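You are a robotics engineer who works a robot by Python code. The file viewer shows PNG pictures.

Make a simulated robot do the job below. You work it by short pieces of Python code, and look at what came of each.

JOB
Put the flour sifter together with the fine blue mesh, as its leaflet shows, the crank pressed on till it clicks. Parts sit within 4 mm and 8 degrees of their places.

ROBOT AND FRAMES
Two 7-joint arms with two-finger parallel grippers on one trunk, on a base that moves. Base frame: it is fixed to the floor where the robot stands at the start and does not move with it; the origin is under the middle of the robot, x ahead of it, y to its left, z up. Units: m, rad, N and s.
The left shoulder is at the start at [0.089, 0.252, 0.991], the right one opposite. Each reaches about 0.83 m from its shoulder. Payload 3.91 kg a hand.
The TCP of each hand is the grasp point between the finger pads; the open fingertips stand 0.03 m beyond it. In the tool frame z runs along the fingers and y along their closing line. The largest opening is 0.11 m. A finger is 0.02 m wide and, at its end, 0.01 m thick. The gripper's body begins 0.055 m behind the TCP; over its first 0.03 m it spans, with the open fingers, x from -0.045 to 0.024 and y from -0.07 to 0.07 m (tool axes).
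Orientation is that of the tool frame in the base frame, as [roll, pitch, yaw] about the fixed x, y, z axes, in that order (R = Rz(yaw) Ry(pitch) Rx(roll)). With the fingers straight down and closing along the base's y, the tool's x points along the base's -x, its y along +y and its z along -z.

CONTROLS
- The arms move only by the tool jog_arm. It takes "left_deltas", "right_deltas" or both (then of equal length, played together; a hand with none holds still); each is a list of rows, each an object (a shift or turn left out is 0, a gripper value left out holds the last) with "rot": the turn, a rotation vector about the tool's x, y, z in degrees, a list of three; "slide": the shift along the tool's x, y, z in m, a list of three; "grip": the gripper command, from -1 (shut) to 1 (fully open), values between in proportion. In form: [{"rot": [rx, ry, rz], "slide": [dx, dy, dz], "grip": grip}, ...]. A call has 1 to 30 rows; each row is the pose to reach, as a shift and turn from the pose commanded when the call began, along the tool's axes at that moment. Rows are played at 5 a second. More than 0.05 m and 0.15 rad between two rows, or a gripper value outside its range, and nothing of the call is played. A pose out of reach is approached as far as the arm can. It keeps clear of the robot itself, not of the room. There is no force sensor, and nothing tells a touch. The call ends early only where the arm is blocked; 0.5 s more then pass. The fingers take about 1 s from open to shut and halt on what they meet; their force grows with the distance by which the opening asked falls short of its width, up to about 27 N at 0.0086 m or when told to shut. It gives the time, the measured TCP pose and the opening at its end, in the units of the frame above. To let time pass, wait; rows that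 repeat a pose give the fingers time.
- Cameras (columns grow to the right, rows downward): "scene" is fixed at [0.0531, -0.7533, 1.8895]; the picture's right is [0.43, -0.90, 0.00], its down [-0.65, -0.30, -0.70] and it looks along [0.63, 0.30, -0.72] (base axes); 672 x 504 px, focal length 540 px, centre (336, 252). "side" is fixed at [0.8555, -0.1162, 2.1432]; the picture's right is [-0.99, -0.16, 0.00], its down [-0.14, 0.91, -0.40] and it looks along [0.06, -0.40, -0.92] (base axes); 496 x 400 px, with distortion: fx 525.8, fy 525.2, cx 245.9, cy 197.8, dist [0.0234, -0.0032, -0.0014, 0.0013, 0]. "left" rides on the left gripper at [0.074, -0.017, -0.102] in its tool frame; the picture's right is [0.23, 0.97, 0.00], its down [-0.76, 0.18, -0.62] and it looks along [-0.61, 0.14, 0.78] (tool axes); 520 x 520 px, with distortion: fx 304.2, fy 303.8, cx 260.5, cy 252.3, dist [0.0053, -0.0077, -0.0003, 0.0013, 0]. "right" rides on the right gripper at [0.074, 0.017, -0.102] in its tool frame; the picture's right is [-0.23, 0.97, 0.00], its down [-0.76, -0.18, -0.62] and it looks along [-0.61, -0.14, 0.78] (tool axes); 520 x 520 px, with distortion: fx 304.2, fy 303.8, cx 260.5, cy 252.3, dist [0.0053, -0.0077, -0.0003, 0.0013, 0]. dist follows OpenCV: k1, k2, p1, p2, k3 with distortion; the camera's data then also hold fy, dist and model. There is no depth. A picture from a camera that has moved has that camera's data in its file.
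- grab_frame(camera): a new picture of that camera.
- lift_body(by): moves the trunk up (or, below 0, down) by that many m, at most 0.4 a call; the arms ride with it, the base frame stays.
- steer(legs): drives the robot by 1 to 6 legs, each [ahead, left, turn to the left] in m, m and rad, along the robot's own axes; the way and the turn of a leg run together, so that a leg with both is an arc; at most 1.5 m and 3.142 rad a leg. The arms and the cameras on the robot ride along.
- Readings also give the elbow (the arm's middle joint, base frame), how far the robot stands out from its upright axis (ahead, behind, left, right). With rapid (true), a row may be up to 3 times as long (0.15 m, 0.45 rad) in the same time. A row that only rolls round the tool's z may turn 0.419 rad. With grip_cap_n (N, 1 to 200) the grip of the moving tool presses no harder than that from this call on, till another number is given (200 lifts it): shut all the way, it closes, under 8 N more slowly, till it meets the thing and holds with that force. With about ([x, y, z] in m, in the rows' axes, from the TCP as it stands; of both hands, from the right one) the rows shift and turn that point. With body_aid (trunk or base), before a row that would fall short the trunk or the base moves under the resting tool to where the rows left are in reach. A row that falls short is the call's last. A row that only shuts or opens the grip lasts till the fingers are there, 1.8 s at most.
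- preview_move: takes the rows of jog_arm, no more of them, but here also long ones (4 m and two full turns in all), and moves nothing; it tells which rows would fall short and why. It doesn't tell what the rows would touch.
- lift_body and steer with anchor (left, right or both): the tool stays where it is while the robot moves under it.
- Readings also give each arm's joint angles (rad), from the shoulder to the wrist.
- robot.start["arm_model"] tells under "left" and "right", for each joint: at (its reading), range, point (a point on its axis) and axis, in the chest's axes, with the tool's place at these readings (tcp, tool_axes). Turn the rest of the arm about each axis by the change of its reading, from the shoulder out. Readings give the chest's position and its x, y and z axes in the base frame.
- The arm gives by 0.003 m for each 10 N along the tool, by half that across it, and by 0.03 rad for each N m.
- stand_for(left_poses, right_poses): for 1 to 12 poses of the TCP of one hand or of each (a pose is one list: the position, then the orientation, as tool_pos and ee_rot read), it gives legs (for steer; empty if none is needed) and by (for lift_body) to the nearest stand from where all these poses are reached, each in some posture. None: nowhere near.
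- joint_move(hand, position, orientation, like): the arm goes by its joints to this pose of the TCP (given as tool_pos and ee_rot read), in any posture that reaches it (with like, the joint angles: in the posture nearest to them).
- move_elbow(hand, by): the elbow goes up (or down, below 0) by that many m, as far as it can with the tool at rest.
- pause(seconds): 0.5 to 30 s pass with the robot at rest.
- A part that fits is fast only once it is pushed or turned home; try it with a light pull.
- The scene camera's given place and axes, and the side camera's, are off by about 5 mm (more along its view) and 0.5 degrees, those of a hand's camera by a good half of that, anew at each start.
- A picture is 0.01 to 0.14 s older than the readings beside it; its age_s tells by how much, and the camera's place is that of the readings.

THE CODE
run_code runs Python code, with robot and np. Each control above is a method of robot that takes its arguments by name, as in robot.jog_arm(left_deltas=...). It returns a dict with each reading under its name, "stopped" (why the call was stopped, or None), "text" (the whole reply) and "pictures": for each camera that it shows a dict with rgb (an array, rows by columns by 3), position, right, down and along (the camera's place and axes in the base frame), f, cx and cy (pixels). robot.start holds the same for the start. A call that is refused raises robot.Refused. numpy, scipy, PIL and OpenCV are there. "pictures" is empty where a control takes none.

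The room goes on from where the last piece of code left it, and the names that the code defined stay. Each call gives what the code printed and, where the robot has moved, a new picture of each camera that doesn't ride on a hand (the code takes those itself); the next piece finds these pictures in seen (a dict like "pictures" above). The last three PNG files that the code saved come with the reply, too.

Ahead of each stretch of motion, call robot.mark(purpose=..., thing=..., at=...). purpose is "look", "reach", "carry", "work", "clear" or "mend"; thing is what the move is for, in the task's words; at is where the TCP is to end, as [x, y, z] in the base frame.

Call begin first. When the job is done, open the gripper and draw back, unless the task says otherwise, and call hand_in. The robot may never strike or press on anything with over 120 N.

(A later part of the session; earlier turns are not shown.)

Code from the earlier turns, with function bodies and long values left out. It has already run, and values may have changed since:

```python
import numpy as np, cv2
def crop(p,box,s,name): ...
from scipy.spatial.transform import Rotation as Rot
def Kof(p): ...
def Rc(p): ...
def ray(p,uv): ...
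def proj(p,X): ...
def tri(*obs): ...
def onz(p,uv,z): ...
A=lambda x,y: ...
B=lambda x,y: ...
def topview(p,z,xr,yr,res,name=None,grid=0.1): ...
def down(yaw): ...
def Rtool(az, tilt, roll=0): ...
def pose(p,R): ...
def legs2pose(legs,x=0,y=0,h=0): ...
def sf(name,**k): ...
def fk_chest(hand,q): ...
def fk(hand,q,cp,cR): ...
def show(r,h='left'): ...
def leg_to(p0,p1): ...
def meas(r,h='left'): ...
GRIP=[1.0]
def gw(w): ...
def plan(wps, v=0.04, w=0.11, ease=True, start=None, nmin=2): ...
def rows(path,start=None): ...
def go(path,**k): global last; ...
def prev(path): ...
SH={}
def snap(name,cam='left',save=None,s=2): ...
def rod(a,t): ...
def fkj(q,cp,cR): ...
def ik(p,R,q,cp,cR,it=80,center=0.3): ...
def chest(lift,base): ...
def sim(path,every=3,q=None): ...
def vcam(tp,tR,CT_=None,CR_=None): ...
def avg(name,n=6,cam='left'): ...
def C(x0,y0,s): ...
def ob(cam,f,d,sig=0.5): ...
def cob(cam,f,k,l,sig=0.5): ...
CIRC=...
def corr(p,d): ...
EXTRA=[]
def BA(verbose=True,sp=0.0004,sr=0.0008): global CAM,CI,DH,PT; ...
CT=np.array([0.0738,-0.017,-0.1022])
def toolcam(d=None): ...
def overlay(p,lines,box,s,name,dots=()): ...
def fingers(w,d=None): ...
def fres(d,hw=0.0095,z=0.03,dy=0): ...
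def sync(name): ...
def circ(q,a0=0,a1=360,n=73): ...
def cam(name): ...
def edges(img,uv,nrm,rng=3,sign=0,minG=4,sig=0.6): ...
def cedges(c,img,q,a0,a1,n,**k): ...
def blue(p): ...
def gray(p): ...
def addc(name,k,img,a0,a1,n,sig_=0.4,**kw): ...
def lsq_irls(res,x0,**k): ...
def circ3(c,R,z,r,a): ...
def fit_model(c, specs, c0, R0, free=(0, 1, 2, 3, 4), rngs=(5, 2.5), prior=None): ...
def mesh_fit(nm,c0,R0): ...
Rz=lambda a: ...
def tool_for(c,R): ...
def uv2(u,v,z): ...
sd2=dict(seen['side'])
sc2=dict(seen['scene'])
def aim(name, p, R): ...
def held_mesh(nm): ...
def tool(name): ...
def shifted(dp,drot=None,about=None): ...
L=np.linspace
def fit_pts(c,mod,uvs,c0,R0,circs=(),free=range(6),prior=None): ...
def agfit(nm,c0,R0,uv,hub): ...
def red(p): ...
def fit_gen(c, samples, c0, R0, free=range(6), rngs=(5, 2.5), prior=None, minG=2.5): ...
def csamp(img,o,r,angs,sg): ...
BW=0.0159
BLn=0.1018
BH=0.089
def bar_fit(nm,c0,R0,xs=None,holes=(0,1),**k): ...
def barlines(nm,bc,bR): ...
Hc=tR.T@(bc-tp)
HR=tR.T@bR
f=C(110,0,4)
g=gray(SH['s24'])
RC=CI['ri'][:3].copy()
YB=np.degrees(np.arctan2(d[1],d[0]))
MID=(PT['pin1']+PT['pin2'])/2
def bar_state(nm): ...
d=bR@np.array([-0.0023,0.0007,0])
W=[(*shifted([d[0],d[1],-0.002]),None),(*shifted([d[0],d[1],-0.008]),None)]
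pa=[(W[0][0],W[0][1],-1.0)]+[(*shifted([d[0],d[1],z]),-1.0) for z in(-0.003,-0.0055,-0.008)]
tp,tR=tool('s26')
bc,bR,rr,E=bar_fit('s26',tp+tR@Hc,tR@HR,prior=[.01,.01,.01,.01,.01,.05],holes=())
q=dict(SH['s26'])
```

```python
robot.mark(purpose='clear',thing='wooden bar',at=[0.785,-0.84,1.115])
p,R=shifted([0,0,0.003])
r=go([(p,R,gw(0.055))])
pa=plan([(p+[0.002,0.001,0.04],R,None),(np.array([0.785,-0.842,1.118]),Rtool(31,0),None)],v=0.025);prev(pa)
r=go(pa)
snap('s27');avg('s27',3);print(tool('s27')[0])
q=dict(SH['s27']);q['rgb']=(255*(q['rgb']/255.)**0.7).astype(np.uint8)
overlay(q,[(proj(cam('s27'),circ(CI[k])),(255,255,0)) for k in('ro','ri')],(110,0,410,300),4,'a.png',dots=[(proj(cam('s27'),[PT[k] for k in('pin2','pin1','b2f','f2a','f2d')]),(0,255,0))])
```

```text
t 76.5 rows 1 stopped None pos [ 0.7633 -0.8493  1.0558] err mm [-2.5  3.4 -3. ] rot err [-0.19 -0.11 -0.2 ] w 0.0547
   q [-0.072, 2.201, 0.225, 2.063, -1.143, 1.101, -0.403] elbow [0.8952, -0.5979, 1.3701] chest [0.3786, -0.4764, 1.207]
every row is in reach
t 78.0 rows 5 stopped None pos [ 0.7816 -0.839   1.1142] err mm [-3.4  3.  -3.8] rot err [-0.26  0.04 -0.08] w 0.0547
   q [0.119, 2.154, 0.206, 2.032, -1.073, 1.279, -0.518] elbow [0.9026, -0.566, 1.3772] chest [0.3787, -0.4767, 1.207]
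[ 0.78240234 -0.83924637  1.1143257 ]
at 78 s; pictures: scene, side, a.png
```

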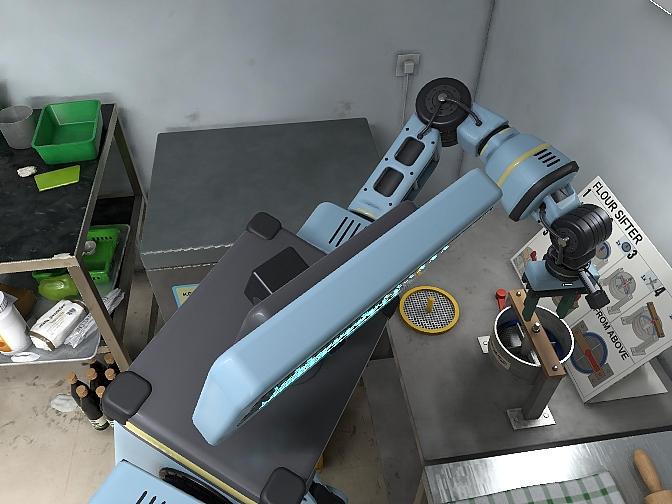

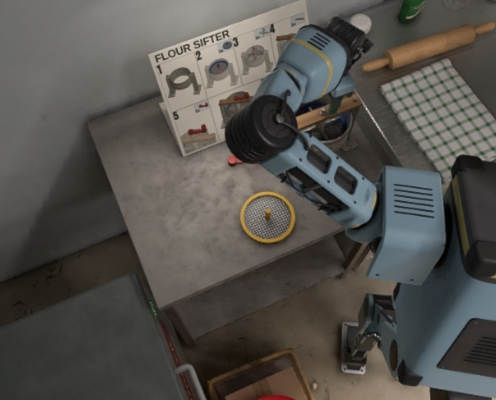

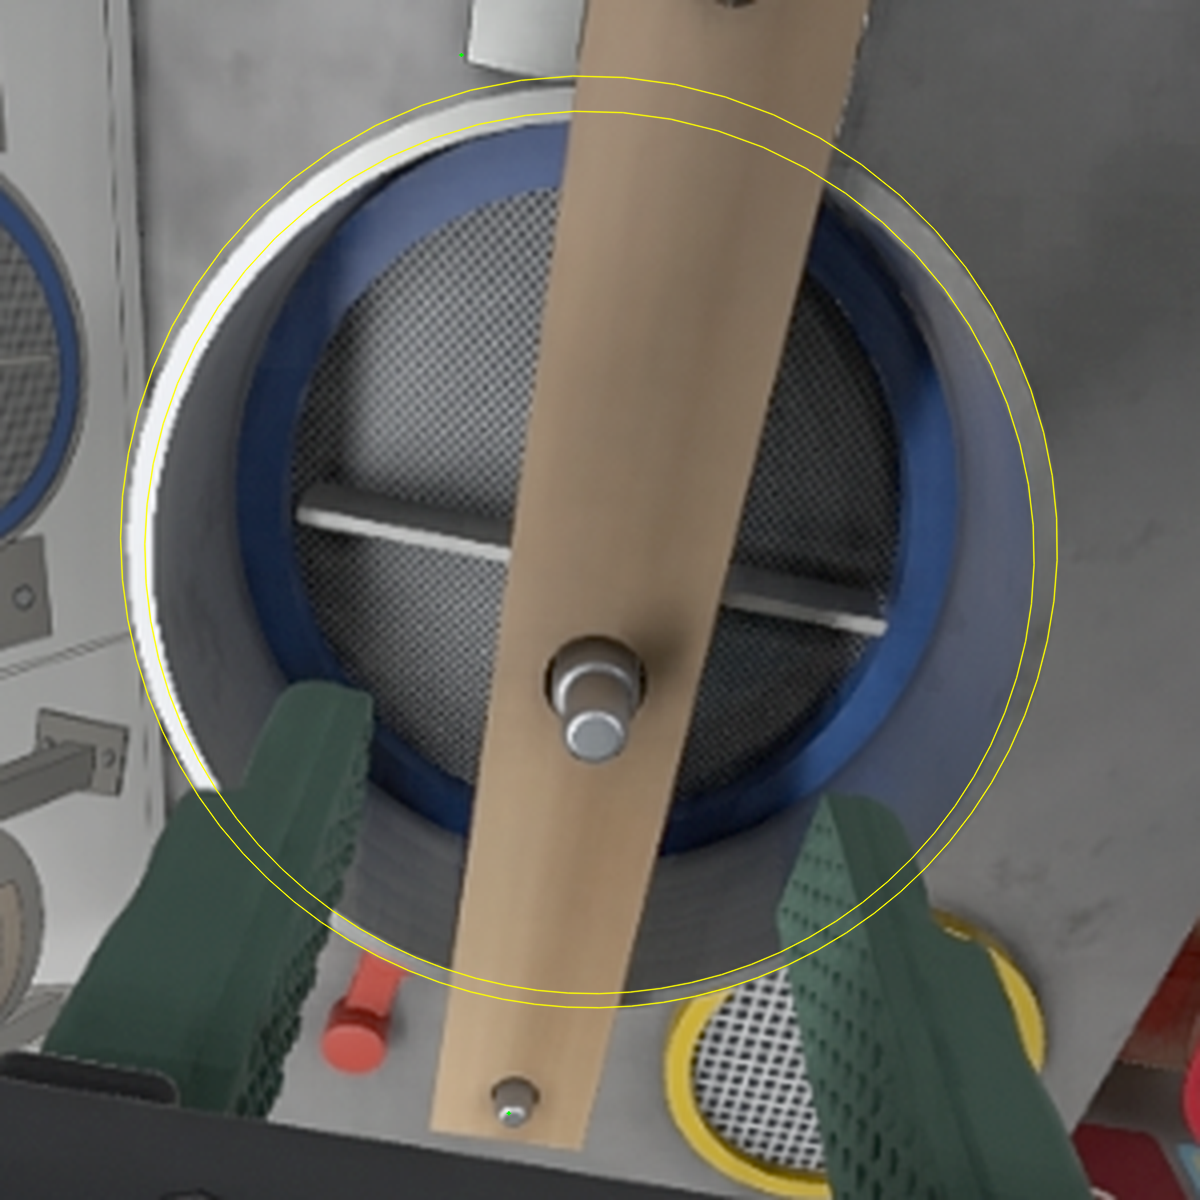

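```python
f=C(110,0,4)
ob('s27',f,{'pin1':(513,1114),'hub':(354,1047),'f2d':(467,61),'shaft':(594,736)},0.5)
ob('s26',f,{'pin2':(744,246),'f2a':(923,31),'b2f':(513,46),'f2d':(434,177),'shaft':(543,1101)},0.5)
g=gray(SH['s27'])
addc('s27','ro',g,-135,-25,10,sign=-1,rng=4,minG=8);addc('s27','ri',g,-135,-25,10,sign=1,rng=4,minG=8)
g6=gray(SH['s26']);addc('s26','ro',g6,-125,-35,10,sign=-1,rng=4,minG=8);addc('s26','ri',g6,-125,-35,10,sign=1,rng=4,minG=8)
EXTRA[1:]=[lambda P,Q,cs,d:[(P['shaft'][2]-1.0553)/0.001]]
BA(verbose=False,sp=0.0008,sr=0.002)
addc('s27','ro',g,85,175,8,rng=2,minG=1.5,sig_=0.7);addc('s27','ri',g,85,175,8,rng=2,minG=1.5,sig_=0.7)
addc('s26','ro',g6,85,165,8,rng=2,minG=1.5,sig_=0.7);addc('s26','ri',g6,85,165,8,rng=2,minG=1.5,sig_=0.7)
BA(verbose=False,sp=0.0008,sr=0.002);RC=CI['ri'][:3].copy()
print(RC,PT['shaft'],PT['hub'],PT['knob'],DH*1e3,tool('s27')[0],tool('s26')[0])
p=SH['s27'];rd=red(p);sm=[]
for x in np.r_[L(-0.075,0.09,14)]: sm+=[(rd,[x,BW,0],[1,0,0],[0,1,0],-1),(rd,[x,-BW,0],[1,0,0],[0,-1,0],-1)]
for y in(-0.01,0,0.01): sm.append((rd,[BLn,y,0],[0,1,0],[1,0,0],-1))
sm+=csamp(p['rgb'][...,0],[0,0,0],0.0081,[90,110,130,160,200,230,250,270],1)
BCp,BRp,rr,E=fit_gen(cam('s27'),sm,np.r_[RC[:2],1.037],Rz(33.2),free=(0,1,2,5));print('bar',BCp,np.degrees(np.arctan2(BRp[1,0],BRp[0,0])),rr.std())
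d=PT['hub']-PT['knob'];yc=np.degrees(np.arctan2(d[1],d[0]));print(yc)
Rk=Rtool(yc,0);pgk=np.r_[PT['hub'][:2],0.8912]
W=[([0.90,-0.80,1.115],Rtool(27,0),None),([0.985,-0.762,1.06],Rtool(23,0),None),(pgk+[0,0,0.075],Rk,None)]
pa=plan(W);print(len(pa));prev(pa+[(pgk,Rk,0)]);sim(pa+[(pgk,Rk,0)],2)
```

```text
[ 0.78440474 -0.83777175  1.02519678] [ 0.7842576  -0.83718241  1.05553766] [ 1.00035061 -0.75783315  0.87578353] [ 0.94031512 -0.78164025  0.89951327] [ 2.30795663  1.75489488 -3.03484817 -1.27731172 -3.00628477  0.78087793] [ 0.78220494 -0.83995747  1.11496624] [ 0.76373315 -0.8508311   1.05820434]
bar [ 0.78356213 -0.83800488  1.03930633] 33.06661596823719 0.1578027787736223
21.63082992947664
11
every row is in reach
0 [ 0.794 -0.839  1.118] [ 0.13  2.11  0.21  2.01 -1.09  1.33 -0.54] 0.0 elb [ 0.91 -0.56  1.37]
2 [ 0.852 -0.819  1.117] [ 0.36  1.96  0.03  1.96 -1.19  1.47 -0.69] 0.0 elb [ 0.94 -0.52  1.33]
4 [ 0.92  -0.791  1.111] [ 0.71  1.92 -0.34  1.88 -1.25  1.51 -0.94] 0.0 elb [ 0.95 -0.48  1.31]
6 [ 0.981 -0.763  1.067] [ 0.85  1.97 -0.68  1.8  -1.26  1.37 -1.19] 0.0 elb [ 0.95 -0.46  1.31]
8 [ 0.998 -0.758  1.003] [ 0.84  1.91 -0.83  1.77 -1.32  1.23 -1.25] 0.0 elb [ 0.95 -0.47  1.29]
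10 [ 1.    -0.758  0.966] [ 0.82  1.87 -0.89  1.76 -1.36  1.15 -1.25] 0.0 elb [ 0.96 -0.48  1.28]
11 [ 1.    -0.758  0.891] [ 0.77  1.75 -0.98  1.7  -1.45  1.02 -1.22] 0.0 elb [ 0.96 -0.5   1.24]
at 78 s; pictures: scene, side
```

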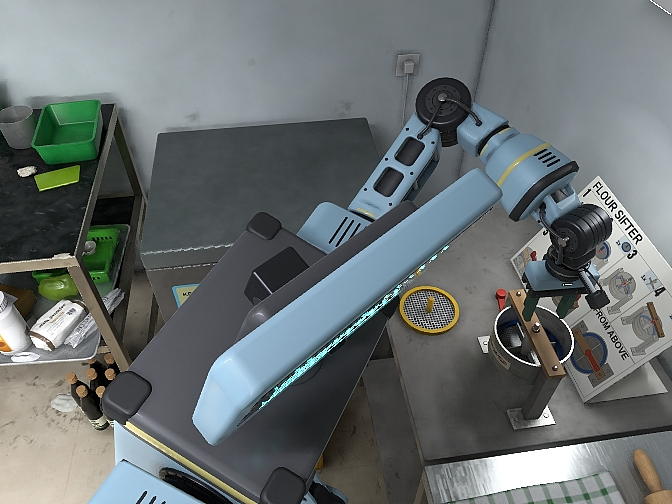

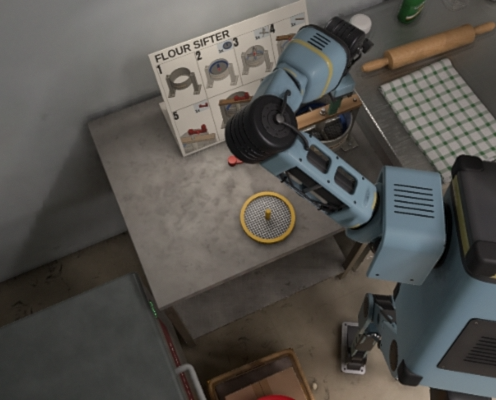

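```python
def box(lo,hi):
    X=np.array([[x,y,z] for x in(lo[0],hi[0]) for y in(lo[1],hi[1]) for z in(lo[2],hi[2])]);return [X[[i,j]] for i in range(8) for j in range(i) if bin(i^j).count('1')==1]
tp,tR=tool('s27');q=dict(CAM['sc']);q['rgb']=seen['scene']['rgb']
Bx=box((0.06,-0.04,-0.14),(0.11,0.0,-0.09))
overlay(q,[(proj(q,tp+e@tR.T),(255,255,0)) for e in Bx],(510,200,630,330),8,'a.png',dots=[(proj(q,tp+tR@CT),(255,0,0))])
tp,tR=tool('s6');q=dict(CAM['sc']);q['rgb']=sc2['rgb']
overlay(q,[(proj(q,tp+e@tR.T),(255,255,0)) for e in Bx],(460,230,580,340),8,'b.png',dots=[(proj(q,tp+tR@CT),(255,0,0))])
q=dict(CAM['sd']);q['rgb']=sd2['rgb']
overlay(q,[(proj(q,tp+e@tR.T),(255,255,0)) for e in Bx],(300,50,400,150),8,'c.png',dots=[(proj(q,tp+tR@CT),(255,0,0))])
```

```text
at 78 s; pictures: a.png, b.png, c.png
```

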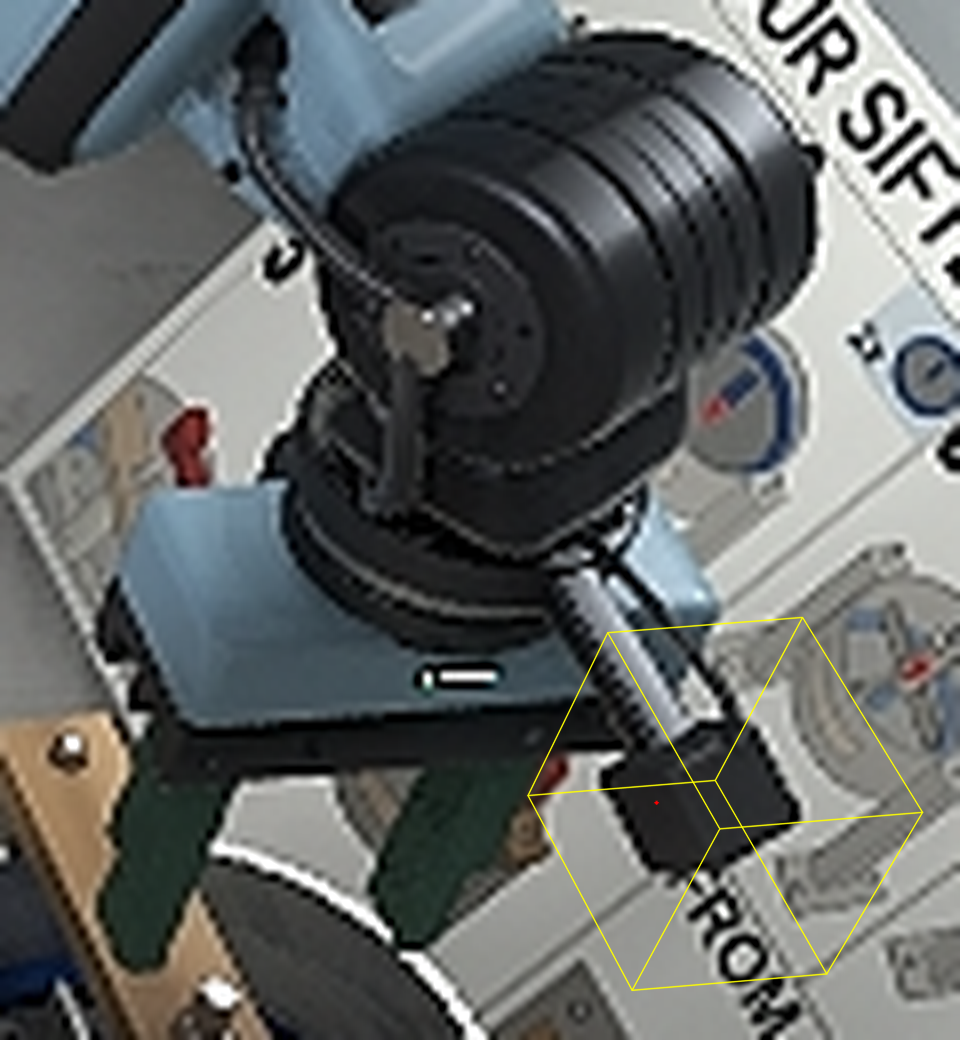

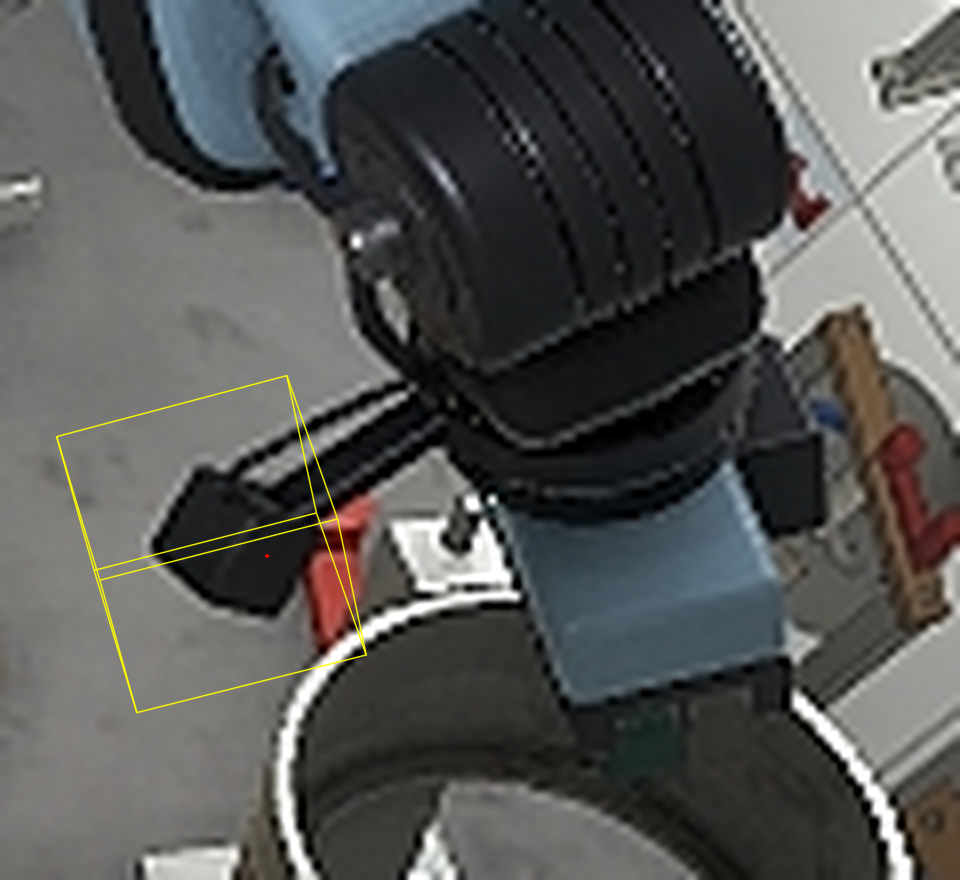

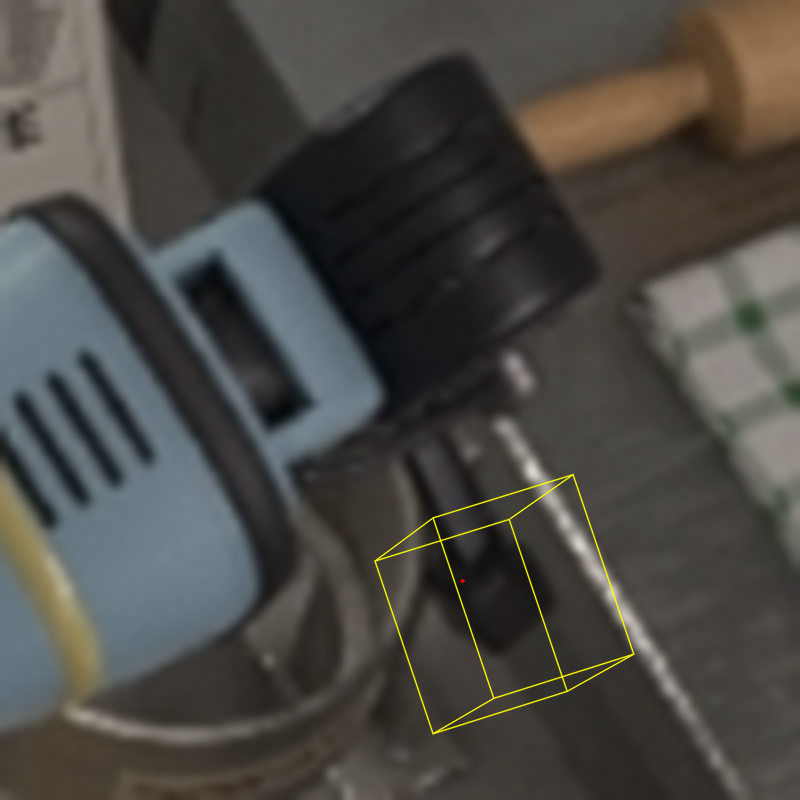

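```python
robot.mark(purpose='reach',thing='crank',at=pgk.tolist())
W=[([0.90,-0.80,1.115],Rtool(27,0),None),([0.988,-0.763,1.06],Rtool(23,0),None),(pgk+[0.002,-0.002,0.068],Rk,None)]
r=go(plan(W))
snap('s28');avg('s28',3);print(tool('s28')[0]);crop(SH['s28'],(0,0,520,520),2,'a.png');crop(SH['s28'],(200,20,340,230),6,'b.png')
```

```text
t 80.8 rows 12 stopped None pos [ 0.9995 -0.7575  0.9572] err mm [-2.9  2.3 -2. ] rot err [ 0.14  0.05 -0.11] w 0.0547
   q [0.747, 1.876, -0.864, 1.759, -1.351, 1.103, -1.244] elbow [0.9541, -0.4819, 1.2787] chest [0.3787, -0.4766, 1.2069]
[ 1.00063748 -0.75642476  0.95825164]
at 81 s; pictures: scene, side, a.png, b.png
```

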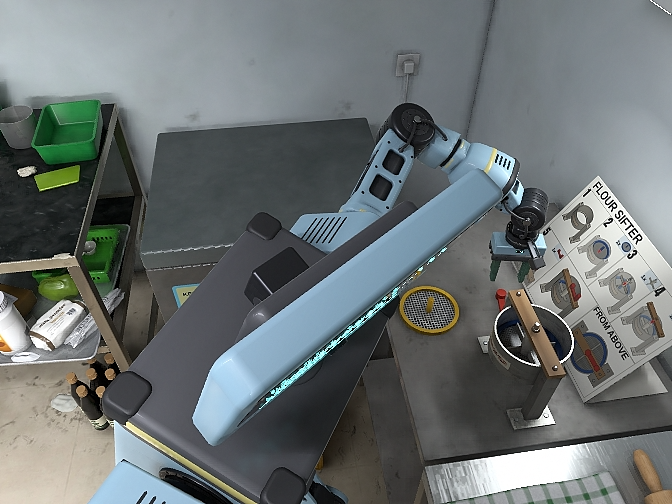

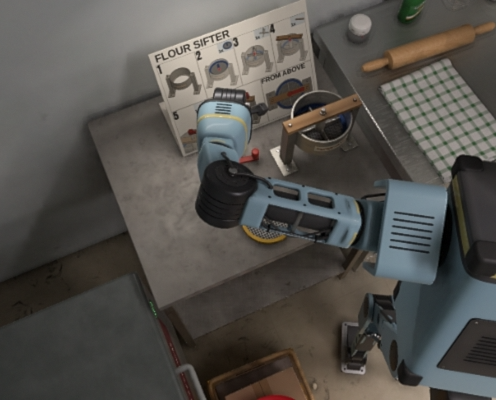

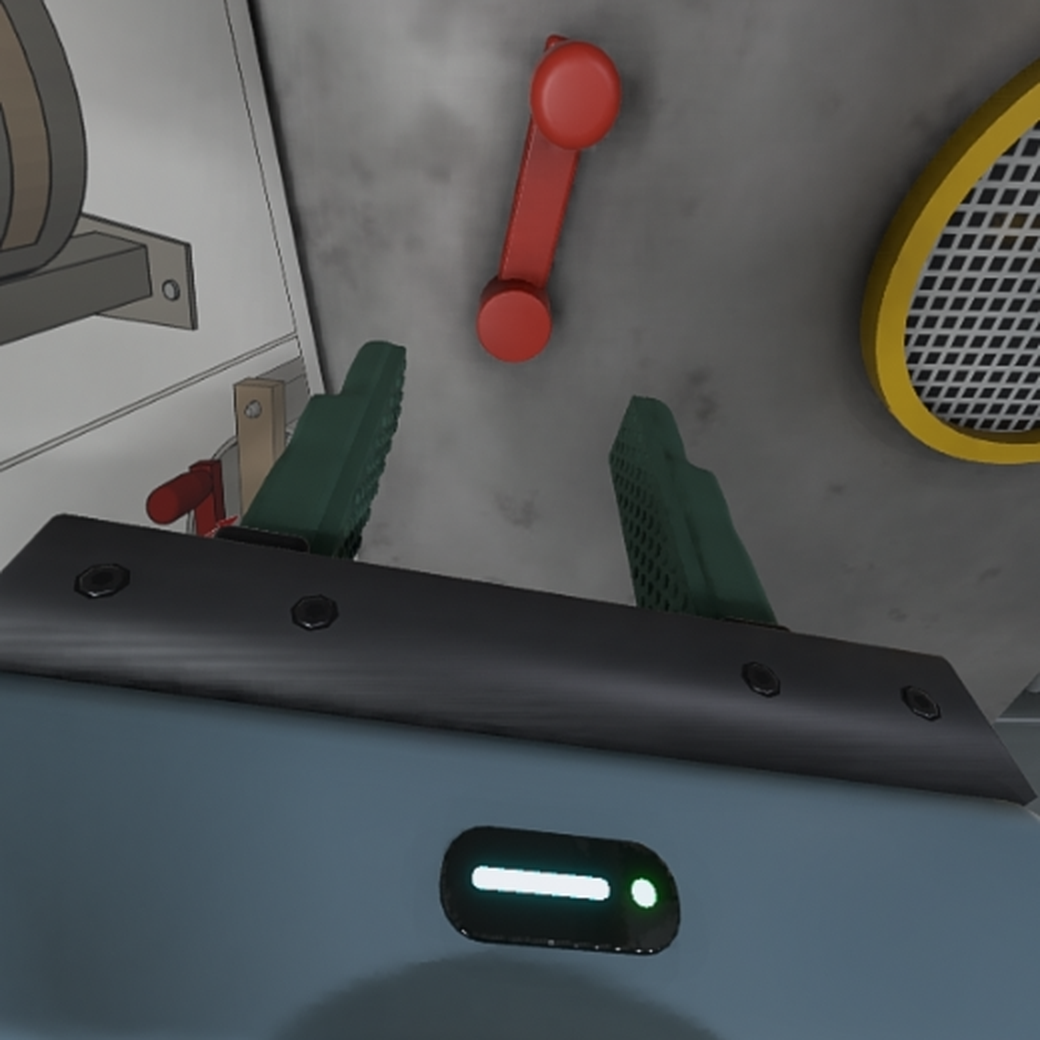

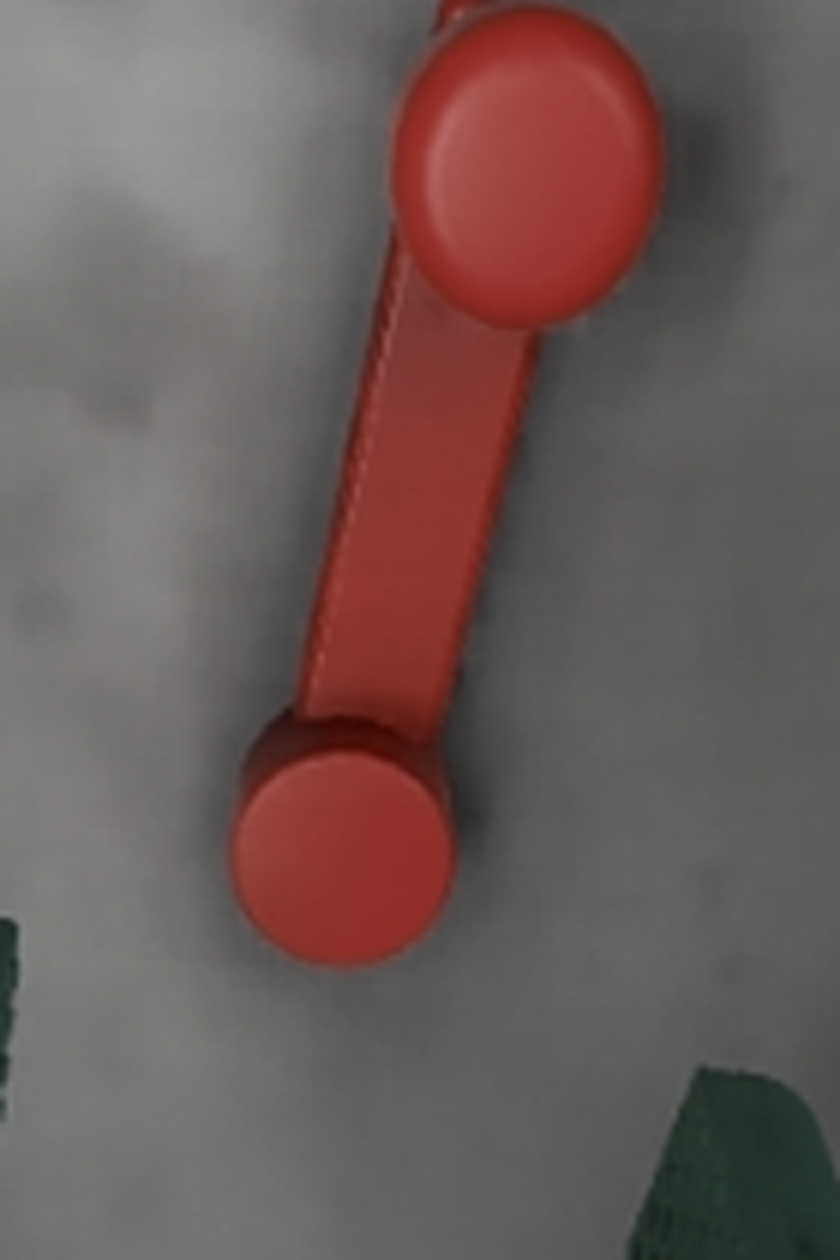

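```python
f=C(200,20,6)
ob('s28',f,{'hub':(343,860),'knob':(530,172)},0.5)
cob('s28',f,'kh',[(343,749),(230,858),(456,858),(340,969),(263,780),(425,782),(262,936),(420,940)])
CIRC['kh']=('k',[1.0004,-0.7578,0.8758,0.0117])
EXTRA[2:]=[lambda P,Q,cs,d:(P['hub']-Q['kh'][:3])/0.0002]
BA(verbose=False,sp=0.0008,sr=0.002);RC=CI['ri'][:3].copy()
print(PT['hub'],PT['knob'],CI['kh'],tool('s28')[0],SH['s28']['tp'],DH*1e3,RC,PT['shaft'])
d=PT['hub']-PT['knob'];yc=np.degrees(np.arctan2(d[1],d[0]));print(yc,np.linalg.norm(d[:2]))
c=cam('s28');e1=onz(c,f(296,705),0.8655);e2=onz(c,f(395,228),0.8655);e3=onz(c,f(440,740),0.8655);e4=onz(c,f(543,335),0.8655);print([np.degrees(np.arctan2(*(a-b)[1::-1])) for a,b in((e1,e2),(e3,e4))],np.linalg.norm(e1-e3))
h=CI['kh']
overlay(SH['s28'],[(proj(c,circ([h[0],h[1],z,h[3]])),col) for z,col in((h[2],(0,255,255)),(0.8595,(255,255,0)))]+[(proj(c,circ([*PT['knob'],0.008])),(0,255,255))],(200,10,340,200),6,'a.png')
```

```text
[ 1.00049129 -0.75755104  0.87583466] [ 0.94021931 -0.78138647  0.89991001] [ 1.00057967 -0.75747592  0.87588178  0.01211298] [ 0.99991597 -0.75733917  0.9577091 ] [ 0.9995 -0.7575  0.9572] [ 2.27415674  1.75776239 -3.16579624 -1.25135411 -2.5996675   0.5204258 ] [ 0.78443133 -0.8376894   1.02525628] [ 0.78430492 -0.83708965  1.05557475]
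21.57703965610683 0.06481387635830438
[np.float64(21.51125847837445), np.float64(21.771737963317594)] 0.01586300787586721
at 81 s; pictures: a.png
```

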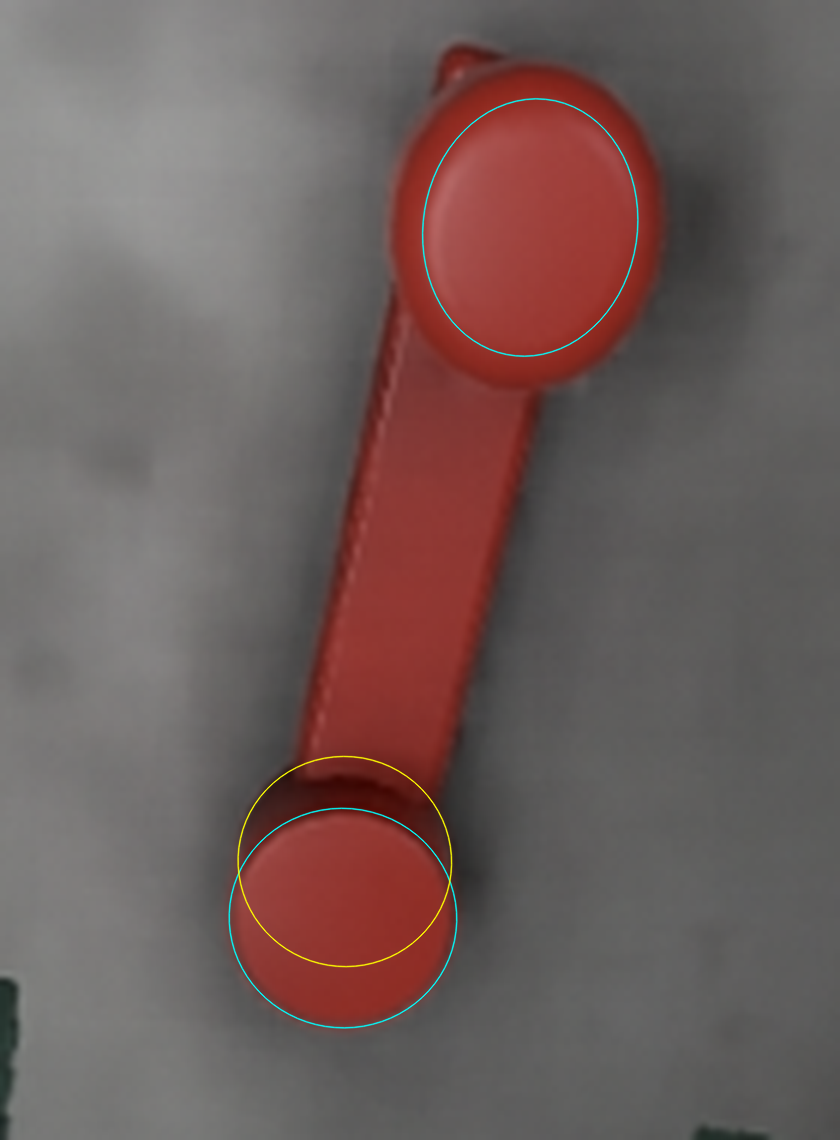

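```python
yc=21.6;Rk=Rtool(yc,0);pgk=np.r_[CI['kh'][:2],0.8908];pc,_=aim('s28',pgk,Rk)
robot.mark(purpose='reach',thing='crank',at=pgk.tolist())
pa=plan([(pc,Rk,None)],v=0.02);pa+=[(pc,Rk,GRIP[0]),(pc,Rk,-1.0),(pc,Rk,-1.0),(pc,Rk,-1.0)]
r=go(pa)
snap('s29');avg('s29',3);print(tool('s29')[0]);crop(SH['s29'],(140,0,400,290),4,'a.png')
```

```text
t 83.3 rows 10 stopped None pos [ 1.0009 -0.7587  0.8904] err mm [-2.1  1.3 -1.9] rot err [ 0.18 -0.05 -0.08] w 0.0232
   q [0.684, 1.758, -0.909, 1.691, -1.44, 1.0, -1.227] elbow [0.9644, -0.4991, 1.2413] chest [0.3787, -0.4767, 1.2069]
[ 1.00183754 -0.75986908  0.8909558 ]
at 83 s; pictures: scene, side, a.png
```

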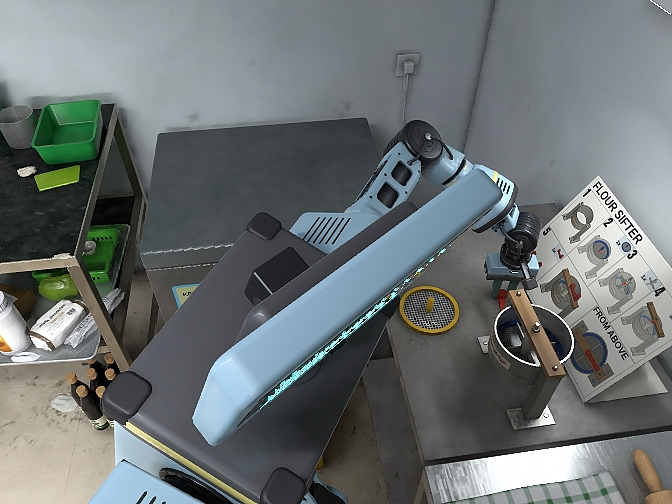

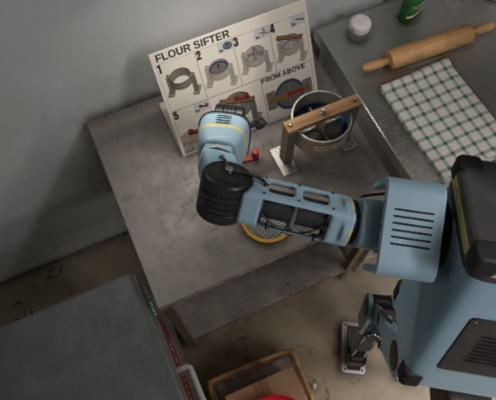

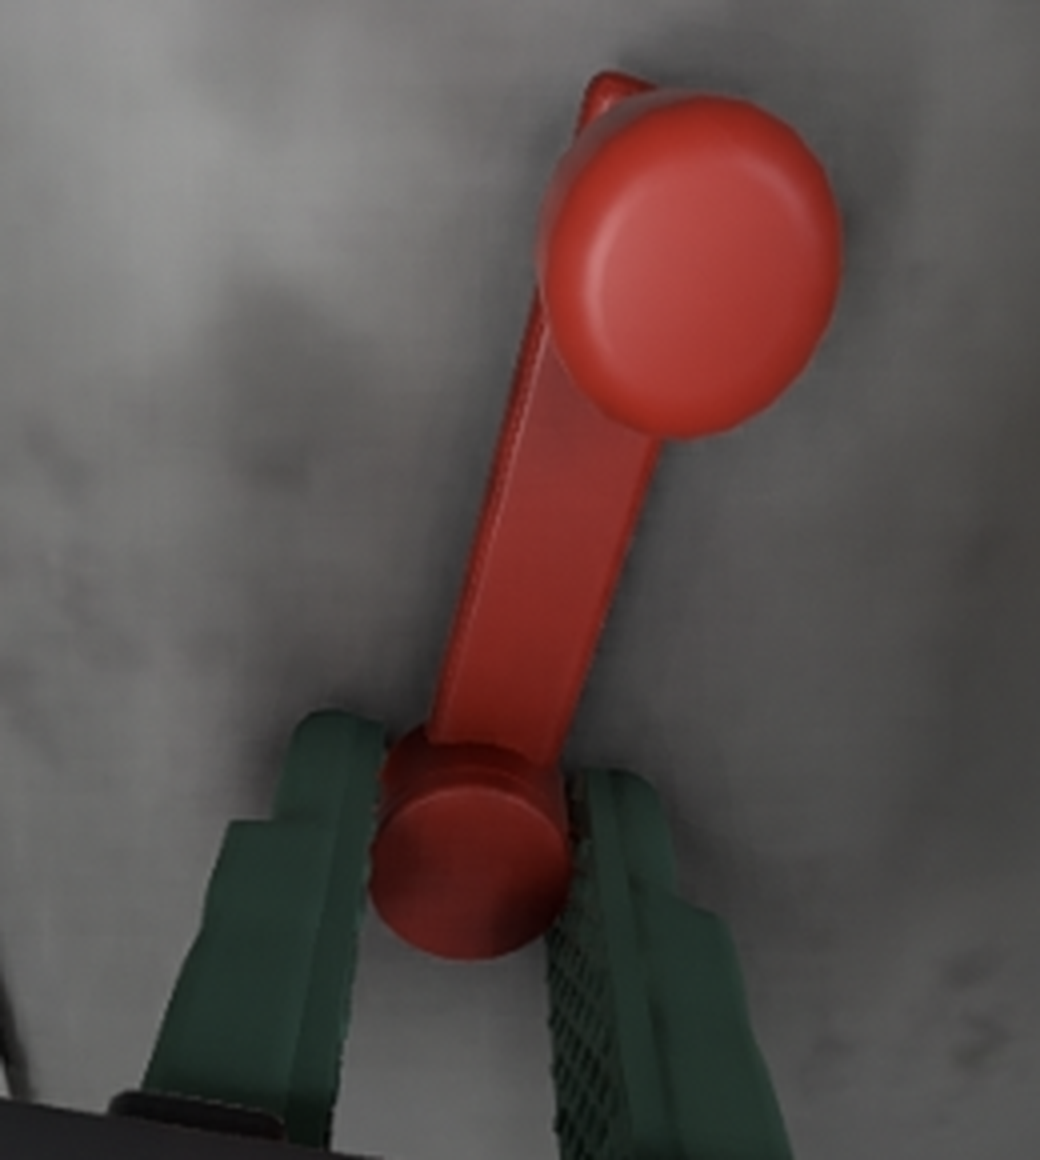

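```python
def redness(p): x=p['rgb'].astype(float);return x[...,0]-x[...,1]
def crank_samples(p,rh=0.01205,rk=0.0103,lk=0.0648,zk=0.021):
    rd=redness(p);sm=csamp(rd,[0,0,0],rh,L(-60,60,9),-1)+csamp(p['rgb'][...,0],[0,0,0],rh,L(140,220,5),-1)
    sm+=csamp(rd,[-lk,0,zk],rk,np.r_[L(40,170,9)],-1)+csamp(p['rgb'][...,0],[-lk,0,zk],rk,L(-30,20,4),-1)
    for x in L(-0.045,-0.018,5): sm+=[(rd,[x,0.008,-0.0105],[1,0,0],[0,1,0],-1),(rd,[x,-0.008,-0.016],[1,0,0],[0,-1,0],-1)]
    return sm
def crank_lines(nm,kc,kR):
    a=np.arange(0,361,10);c=cam(nm);return [(proj(c,circ3(kc,kR,0,0.01205,a)),(0,255,255)),(proj(c,circ3(kc+kR@[-0.0648,0,0],kR,0.021,0.0103,a)),(0,255,255))]
kc,kR,rr,E=fit_gen(cam('s28'),crank_samples(SH['s28']),CI['kh'][:3],Rz(yc),free=(0,1,2,5),rngs=(3,2));print(kc,np.degrees(np.arctan2(kR[1,0],kR[0,0])),rr.round(1))
kc,kR,rr,E=fit_gen(cam('s29'),crank_samples(SH['s29']),CI['kh'][:3]+[0.001,-0.002,0],Rz(yc),free=(0,1,2,5),rngs=(6,4,2));print(kc,np.degrees(np.arctan2(kR[1,0],kR[0,0])),rr.round(1))
tp,tR=tool('s29');Hc=tR.T@(kc-tp);HR=tR.T@kR;print(Hc,HR.round(4))
overlay(SH['s29'],crank_lines('s29',kc,kR),(140,0,400,290),4,'a.png',dots=[(E,(255,255,0))])
SHF=PT['shaft'].copy()
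W=[(*tool_for(kc+[0.004,0.002,0.07],Rz(yc)),None),(*tool_for(kc+[0.0,0.001,0.185],Rz(24)),None),(*tool_for(np.array([0.93,-0.78,1.097]),Rz(28)),None),(*tool_for(np.r_[SHF[:2]+[0.018,0.006],1.098],Rz(YB)),None),(*tool_for(np.r_[SHF[:2]+[0.002,-0.002],1.086],Rz(YB)),None)]
pa=plan(W,v=0.032);print(len(pa));prev(pa);sim(pa)
for p,R,g in pa: c=p+R@Hc;e=c+R@HR@[-0.075,0,-0.017];print(e.round(3),end=' | ')
```

```text
[ 1.00103466 -0.75732196  0.87485914] 21.4045276495376 [ 0.1  0.2  0.2  0.1  0.1  0.1  0.1  0.2  0.   0.4  0.4  0.4  0.6  0.6
  0.1  0.1  0.   0.  -0.  -0.1 -0.1 -0.  -0.1  2.  -0.6  0.4  0.1  0.4
  0.3  0.4  0.4  0.4  0.3  0.3  0.2]
[ 1.0013241  -0.75975215  0.87655261] 19.913542702207472 [-0.1  0.2  0.2  0.1 -0.1 -0.  -0.1  0.2  0.1  0.4  0.5  0.4  0.6  1.1
  0.1 -0.  -0.1 -0.1 -0.   0.   0.2  0.  -0.1  2.   0.7  1.   0.6  1.
  0.7  0.8  0.5  0.8  0.6  0.8  0.6]
[0.00048645 0.0003074  0.01440132] [[-9.996e-01 -2.920e-02 -3.600e-03]
 [-2.920e-02  9.996e-01 -7.000e-04]
 [ 3.600e-03 -6.000e-04 -1.000e+00]]
17
every row is in reach
0 [ 1.003 -0.76   0.899] [ 0.69  1.77 -0.9   1.69 -1.42  1.02 -1.24] 0.0 elb [ 0.96 -0.5   1.25]
3 [ 1.006 -0.758  0.975] [ 0.76  1.9  -0.84  1.74 -1.32  1.14 -1.24] 0.0 elb [ 0.95 -0.48  1.29]
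6 [ 1.003 -0.759  1.066] [ 0.81  1.99 -0.69  1.74 -1.23  1.34 -1.23] 0.0 elb [ 0.94 -0.46  1.32]
9 [ 0.94  -0.777  1.111] [ 0.74  2.   -0.45  1.87 -1.2   1.45 -0.97] 0.0 elb [ 0.94 -0.47  1.33]
12 [ 0.856 -0.808  1.112] [ 0.44  1.97 -0.07  1.99 -1.19  1.44 -0.63] 0.0 elb [ 0.94 -0.51  1.33]
15 [ 0.792 -0.837  1.105] [ 0.1   2.07  0.24  2.03 -1.14  1.34 -0.43] 0.0 elb [ 0.92 -0.56  1.35]
16 [ 0.787 -0.839  1.1  ] [ 0.07  2.07  0.27  2.03 -1.15  1.33 -0.41] 0.0 elb [ 0.92 -0.57  1.35]
[ 0.932 -0.785  0.868] | [ 0.934 -0.785  0.886] | [ 0.935 -0.785  0.914] | [ 0.936 -0.786  0.944] | [ 0.935 -0.787  0.976] | [ 0.935 -0.787  1.008] | [ 0.934 -0.789  1.035] | [ 0.928 -0.791  1.053] | [ 0.904 -0.8    1.07 ] | [ 0.873 -0.812  1.079] | [ 0.846 -0.823  1.08 ] | [ 0.819 -0.835  1.081] | [ 0.792 -0.847  1.081] | [ 0.766 -0.86   1.081] | [ 0.742 -0.871  1.081] | [ 0.728 -0.878  1.074] | [ 0.724 -0.88   1.069] |
at 83 s; pictures: scene, side, a.png
```

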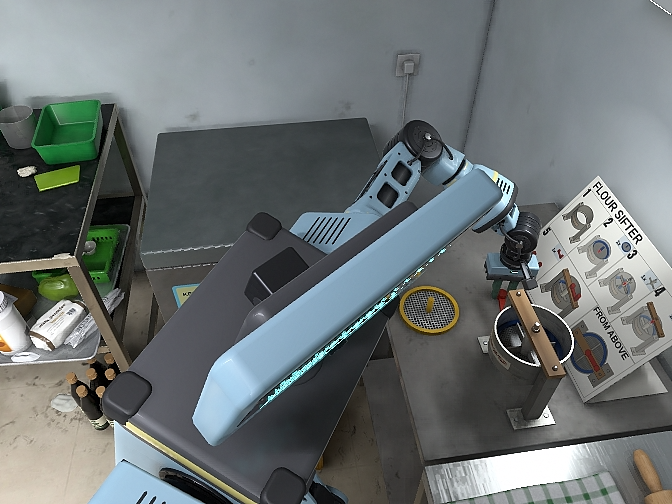

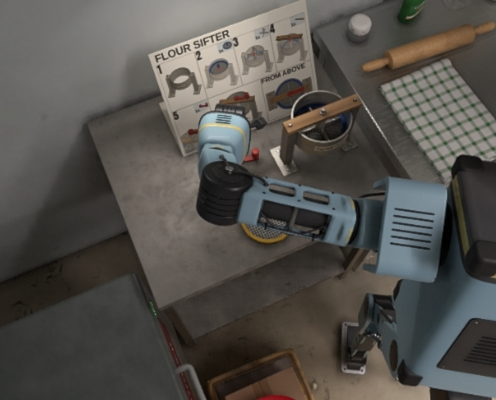

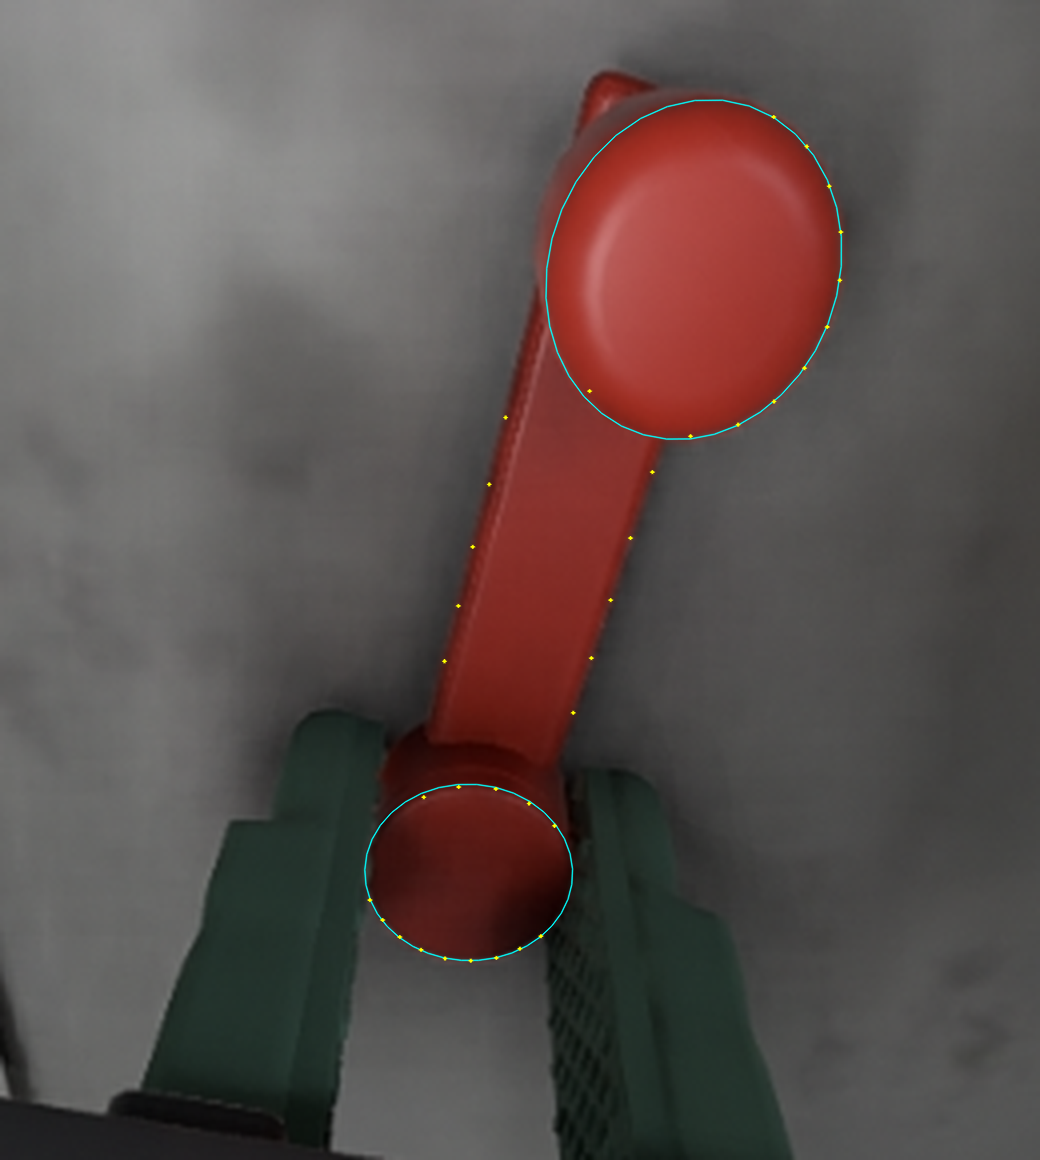

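```python
robot.mark(purpose='carry',thing='crank',at=tool_for(np.r_[SHF[:2],1.072],Rz(YB))[0].tolist())
r=go(pa)
snap('s30');avg('s30',3);tp,tR=tool('s30');print(tp)
q=dict(SH['s30']);q['rgb']=(255*(q['rgb']/255.)**0.7).astype(np.uint8)
overlay(q,[(proj(cam('s30'),circ(CI[k])),(255,255,0)) for k in('ro','ri')]+crank_lines('s30',tp+tR@Hc,tR@HR)+barlines('s30',BCp,BRp),(110,0,410,300),4,'a.png',dots=[(proj(cam('s30'),[PT[k] for k in('pin2','pin1','b2f','f2a','f2d','shaft')]),(0,255,0))])
crop(seen['scene'],(485,260,605,400),8,'b.png')
```

```text
t 87.1 rows 17 stopped None pos [ 0.7847 -0.8373  1.0965] err mm [-2.1  1.8 -3.9] rot err [-0.11 -0.03 -0.21] w 0.0232
   q [0.096, 2.128, 0.195, 2.049, -1.119, 1.264, -0.433] elbow [0.9129, -0.5659, 1.3685] chest [0.3787, -0.4768, 1.2066]
[ 0.78628002 -0.83698742  1.09646111]
at 87 s; pictures: scene, side, a.png, b.png
```

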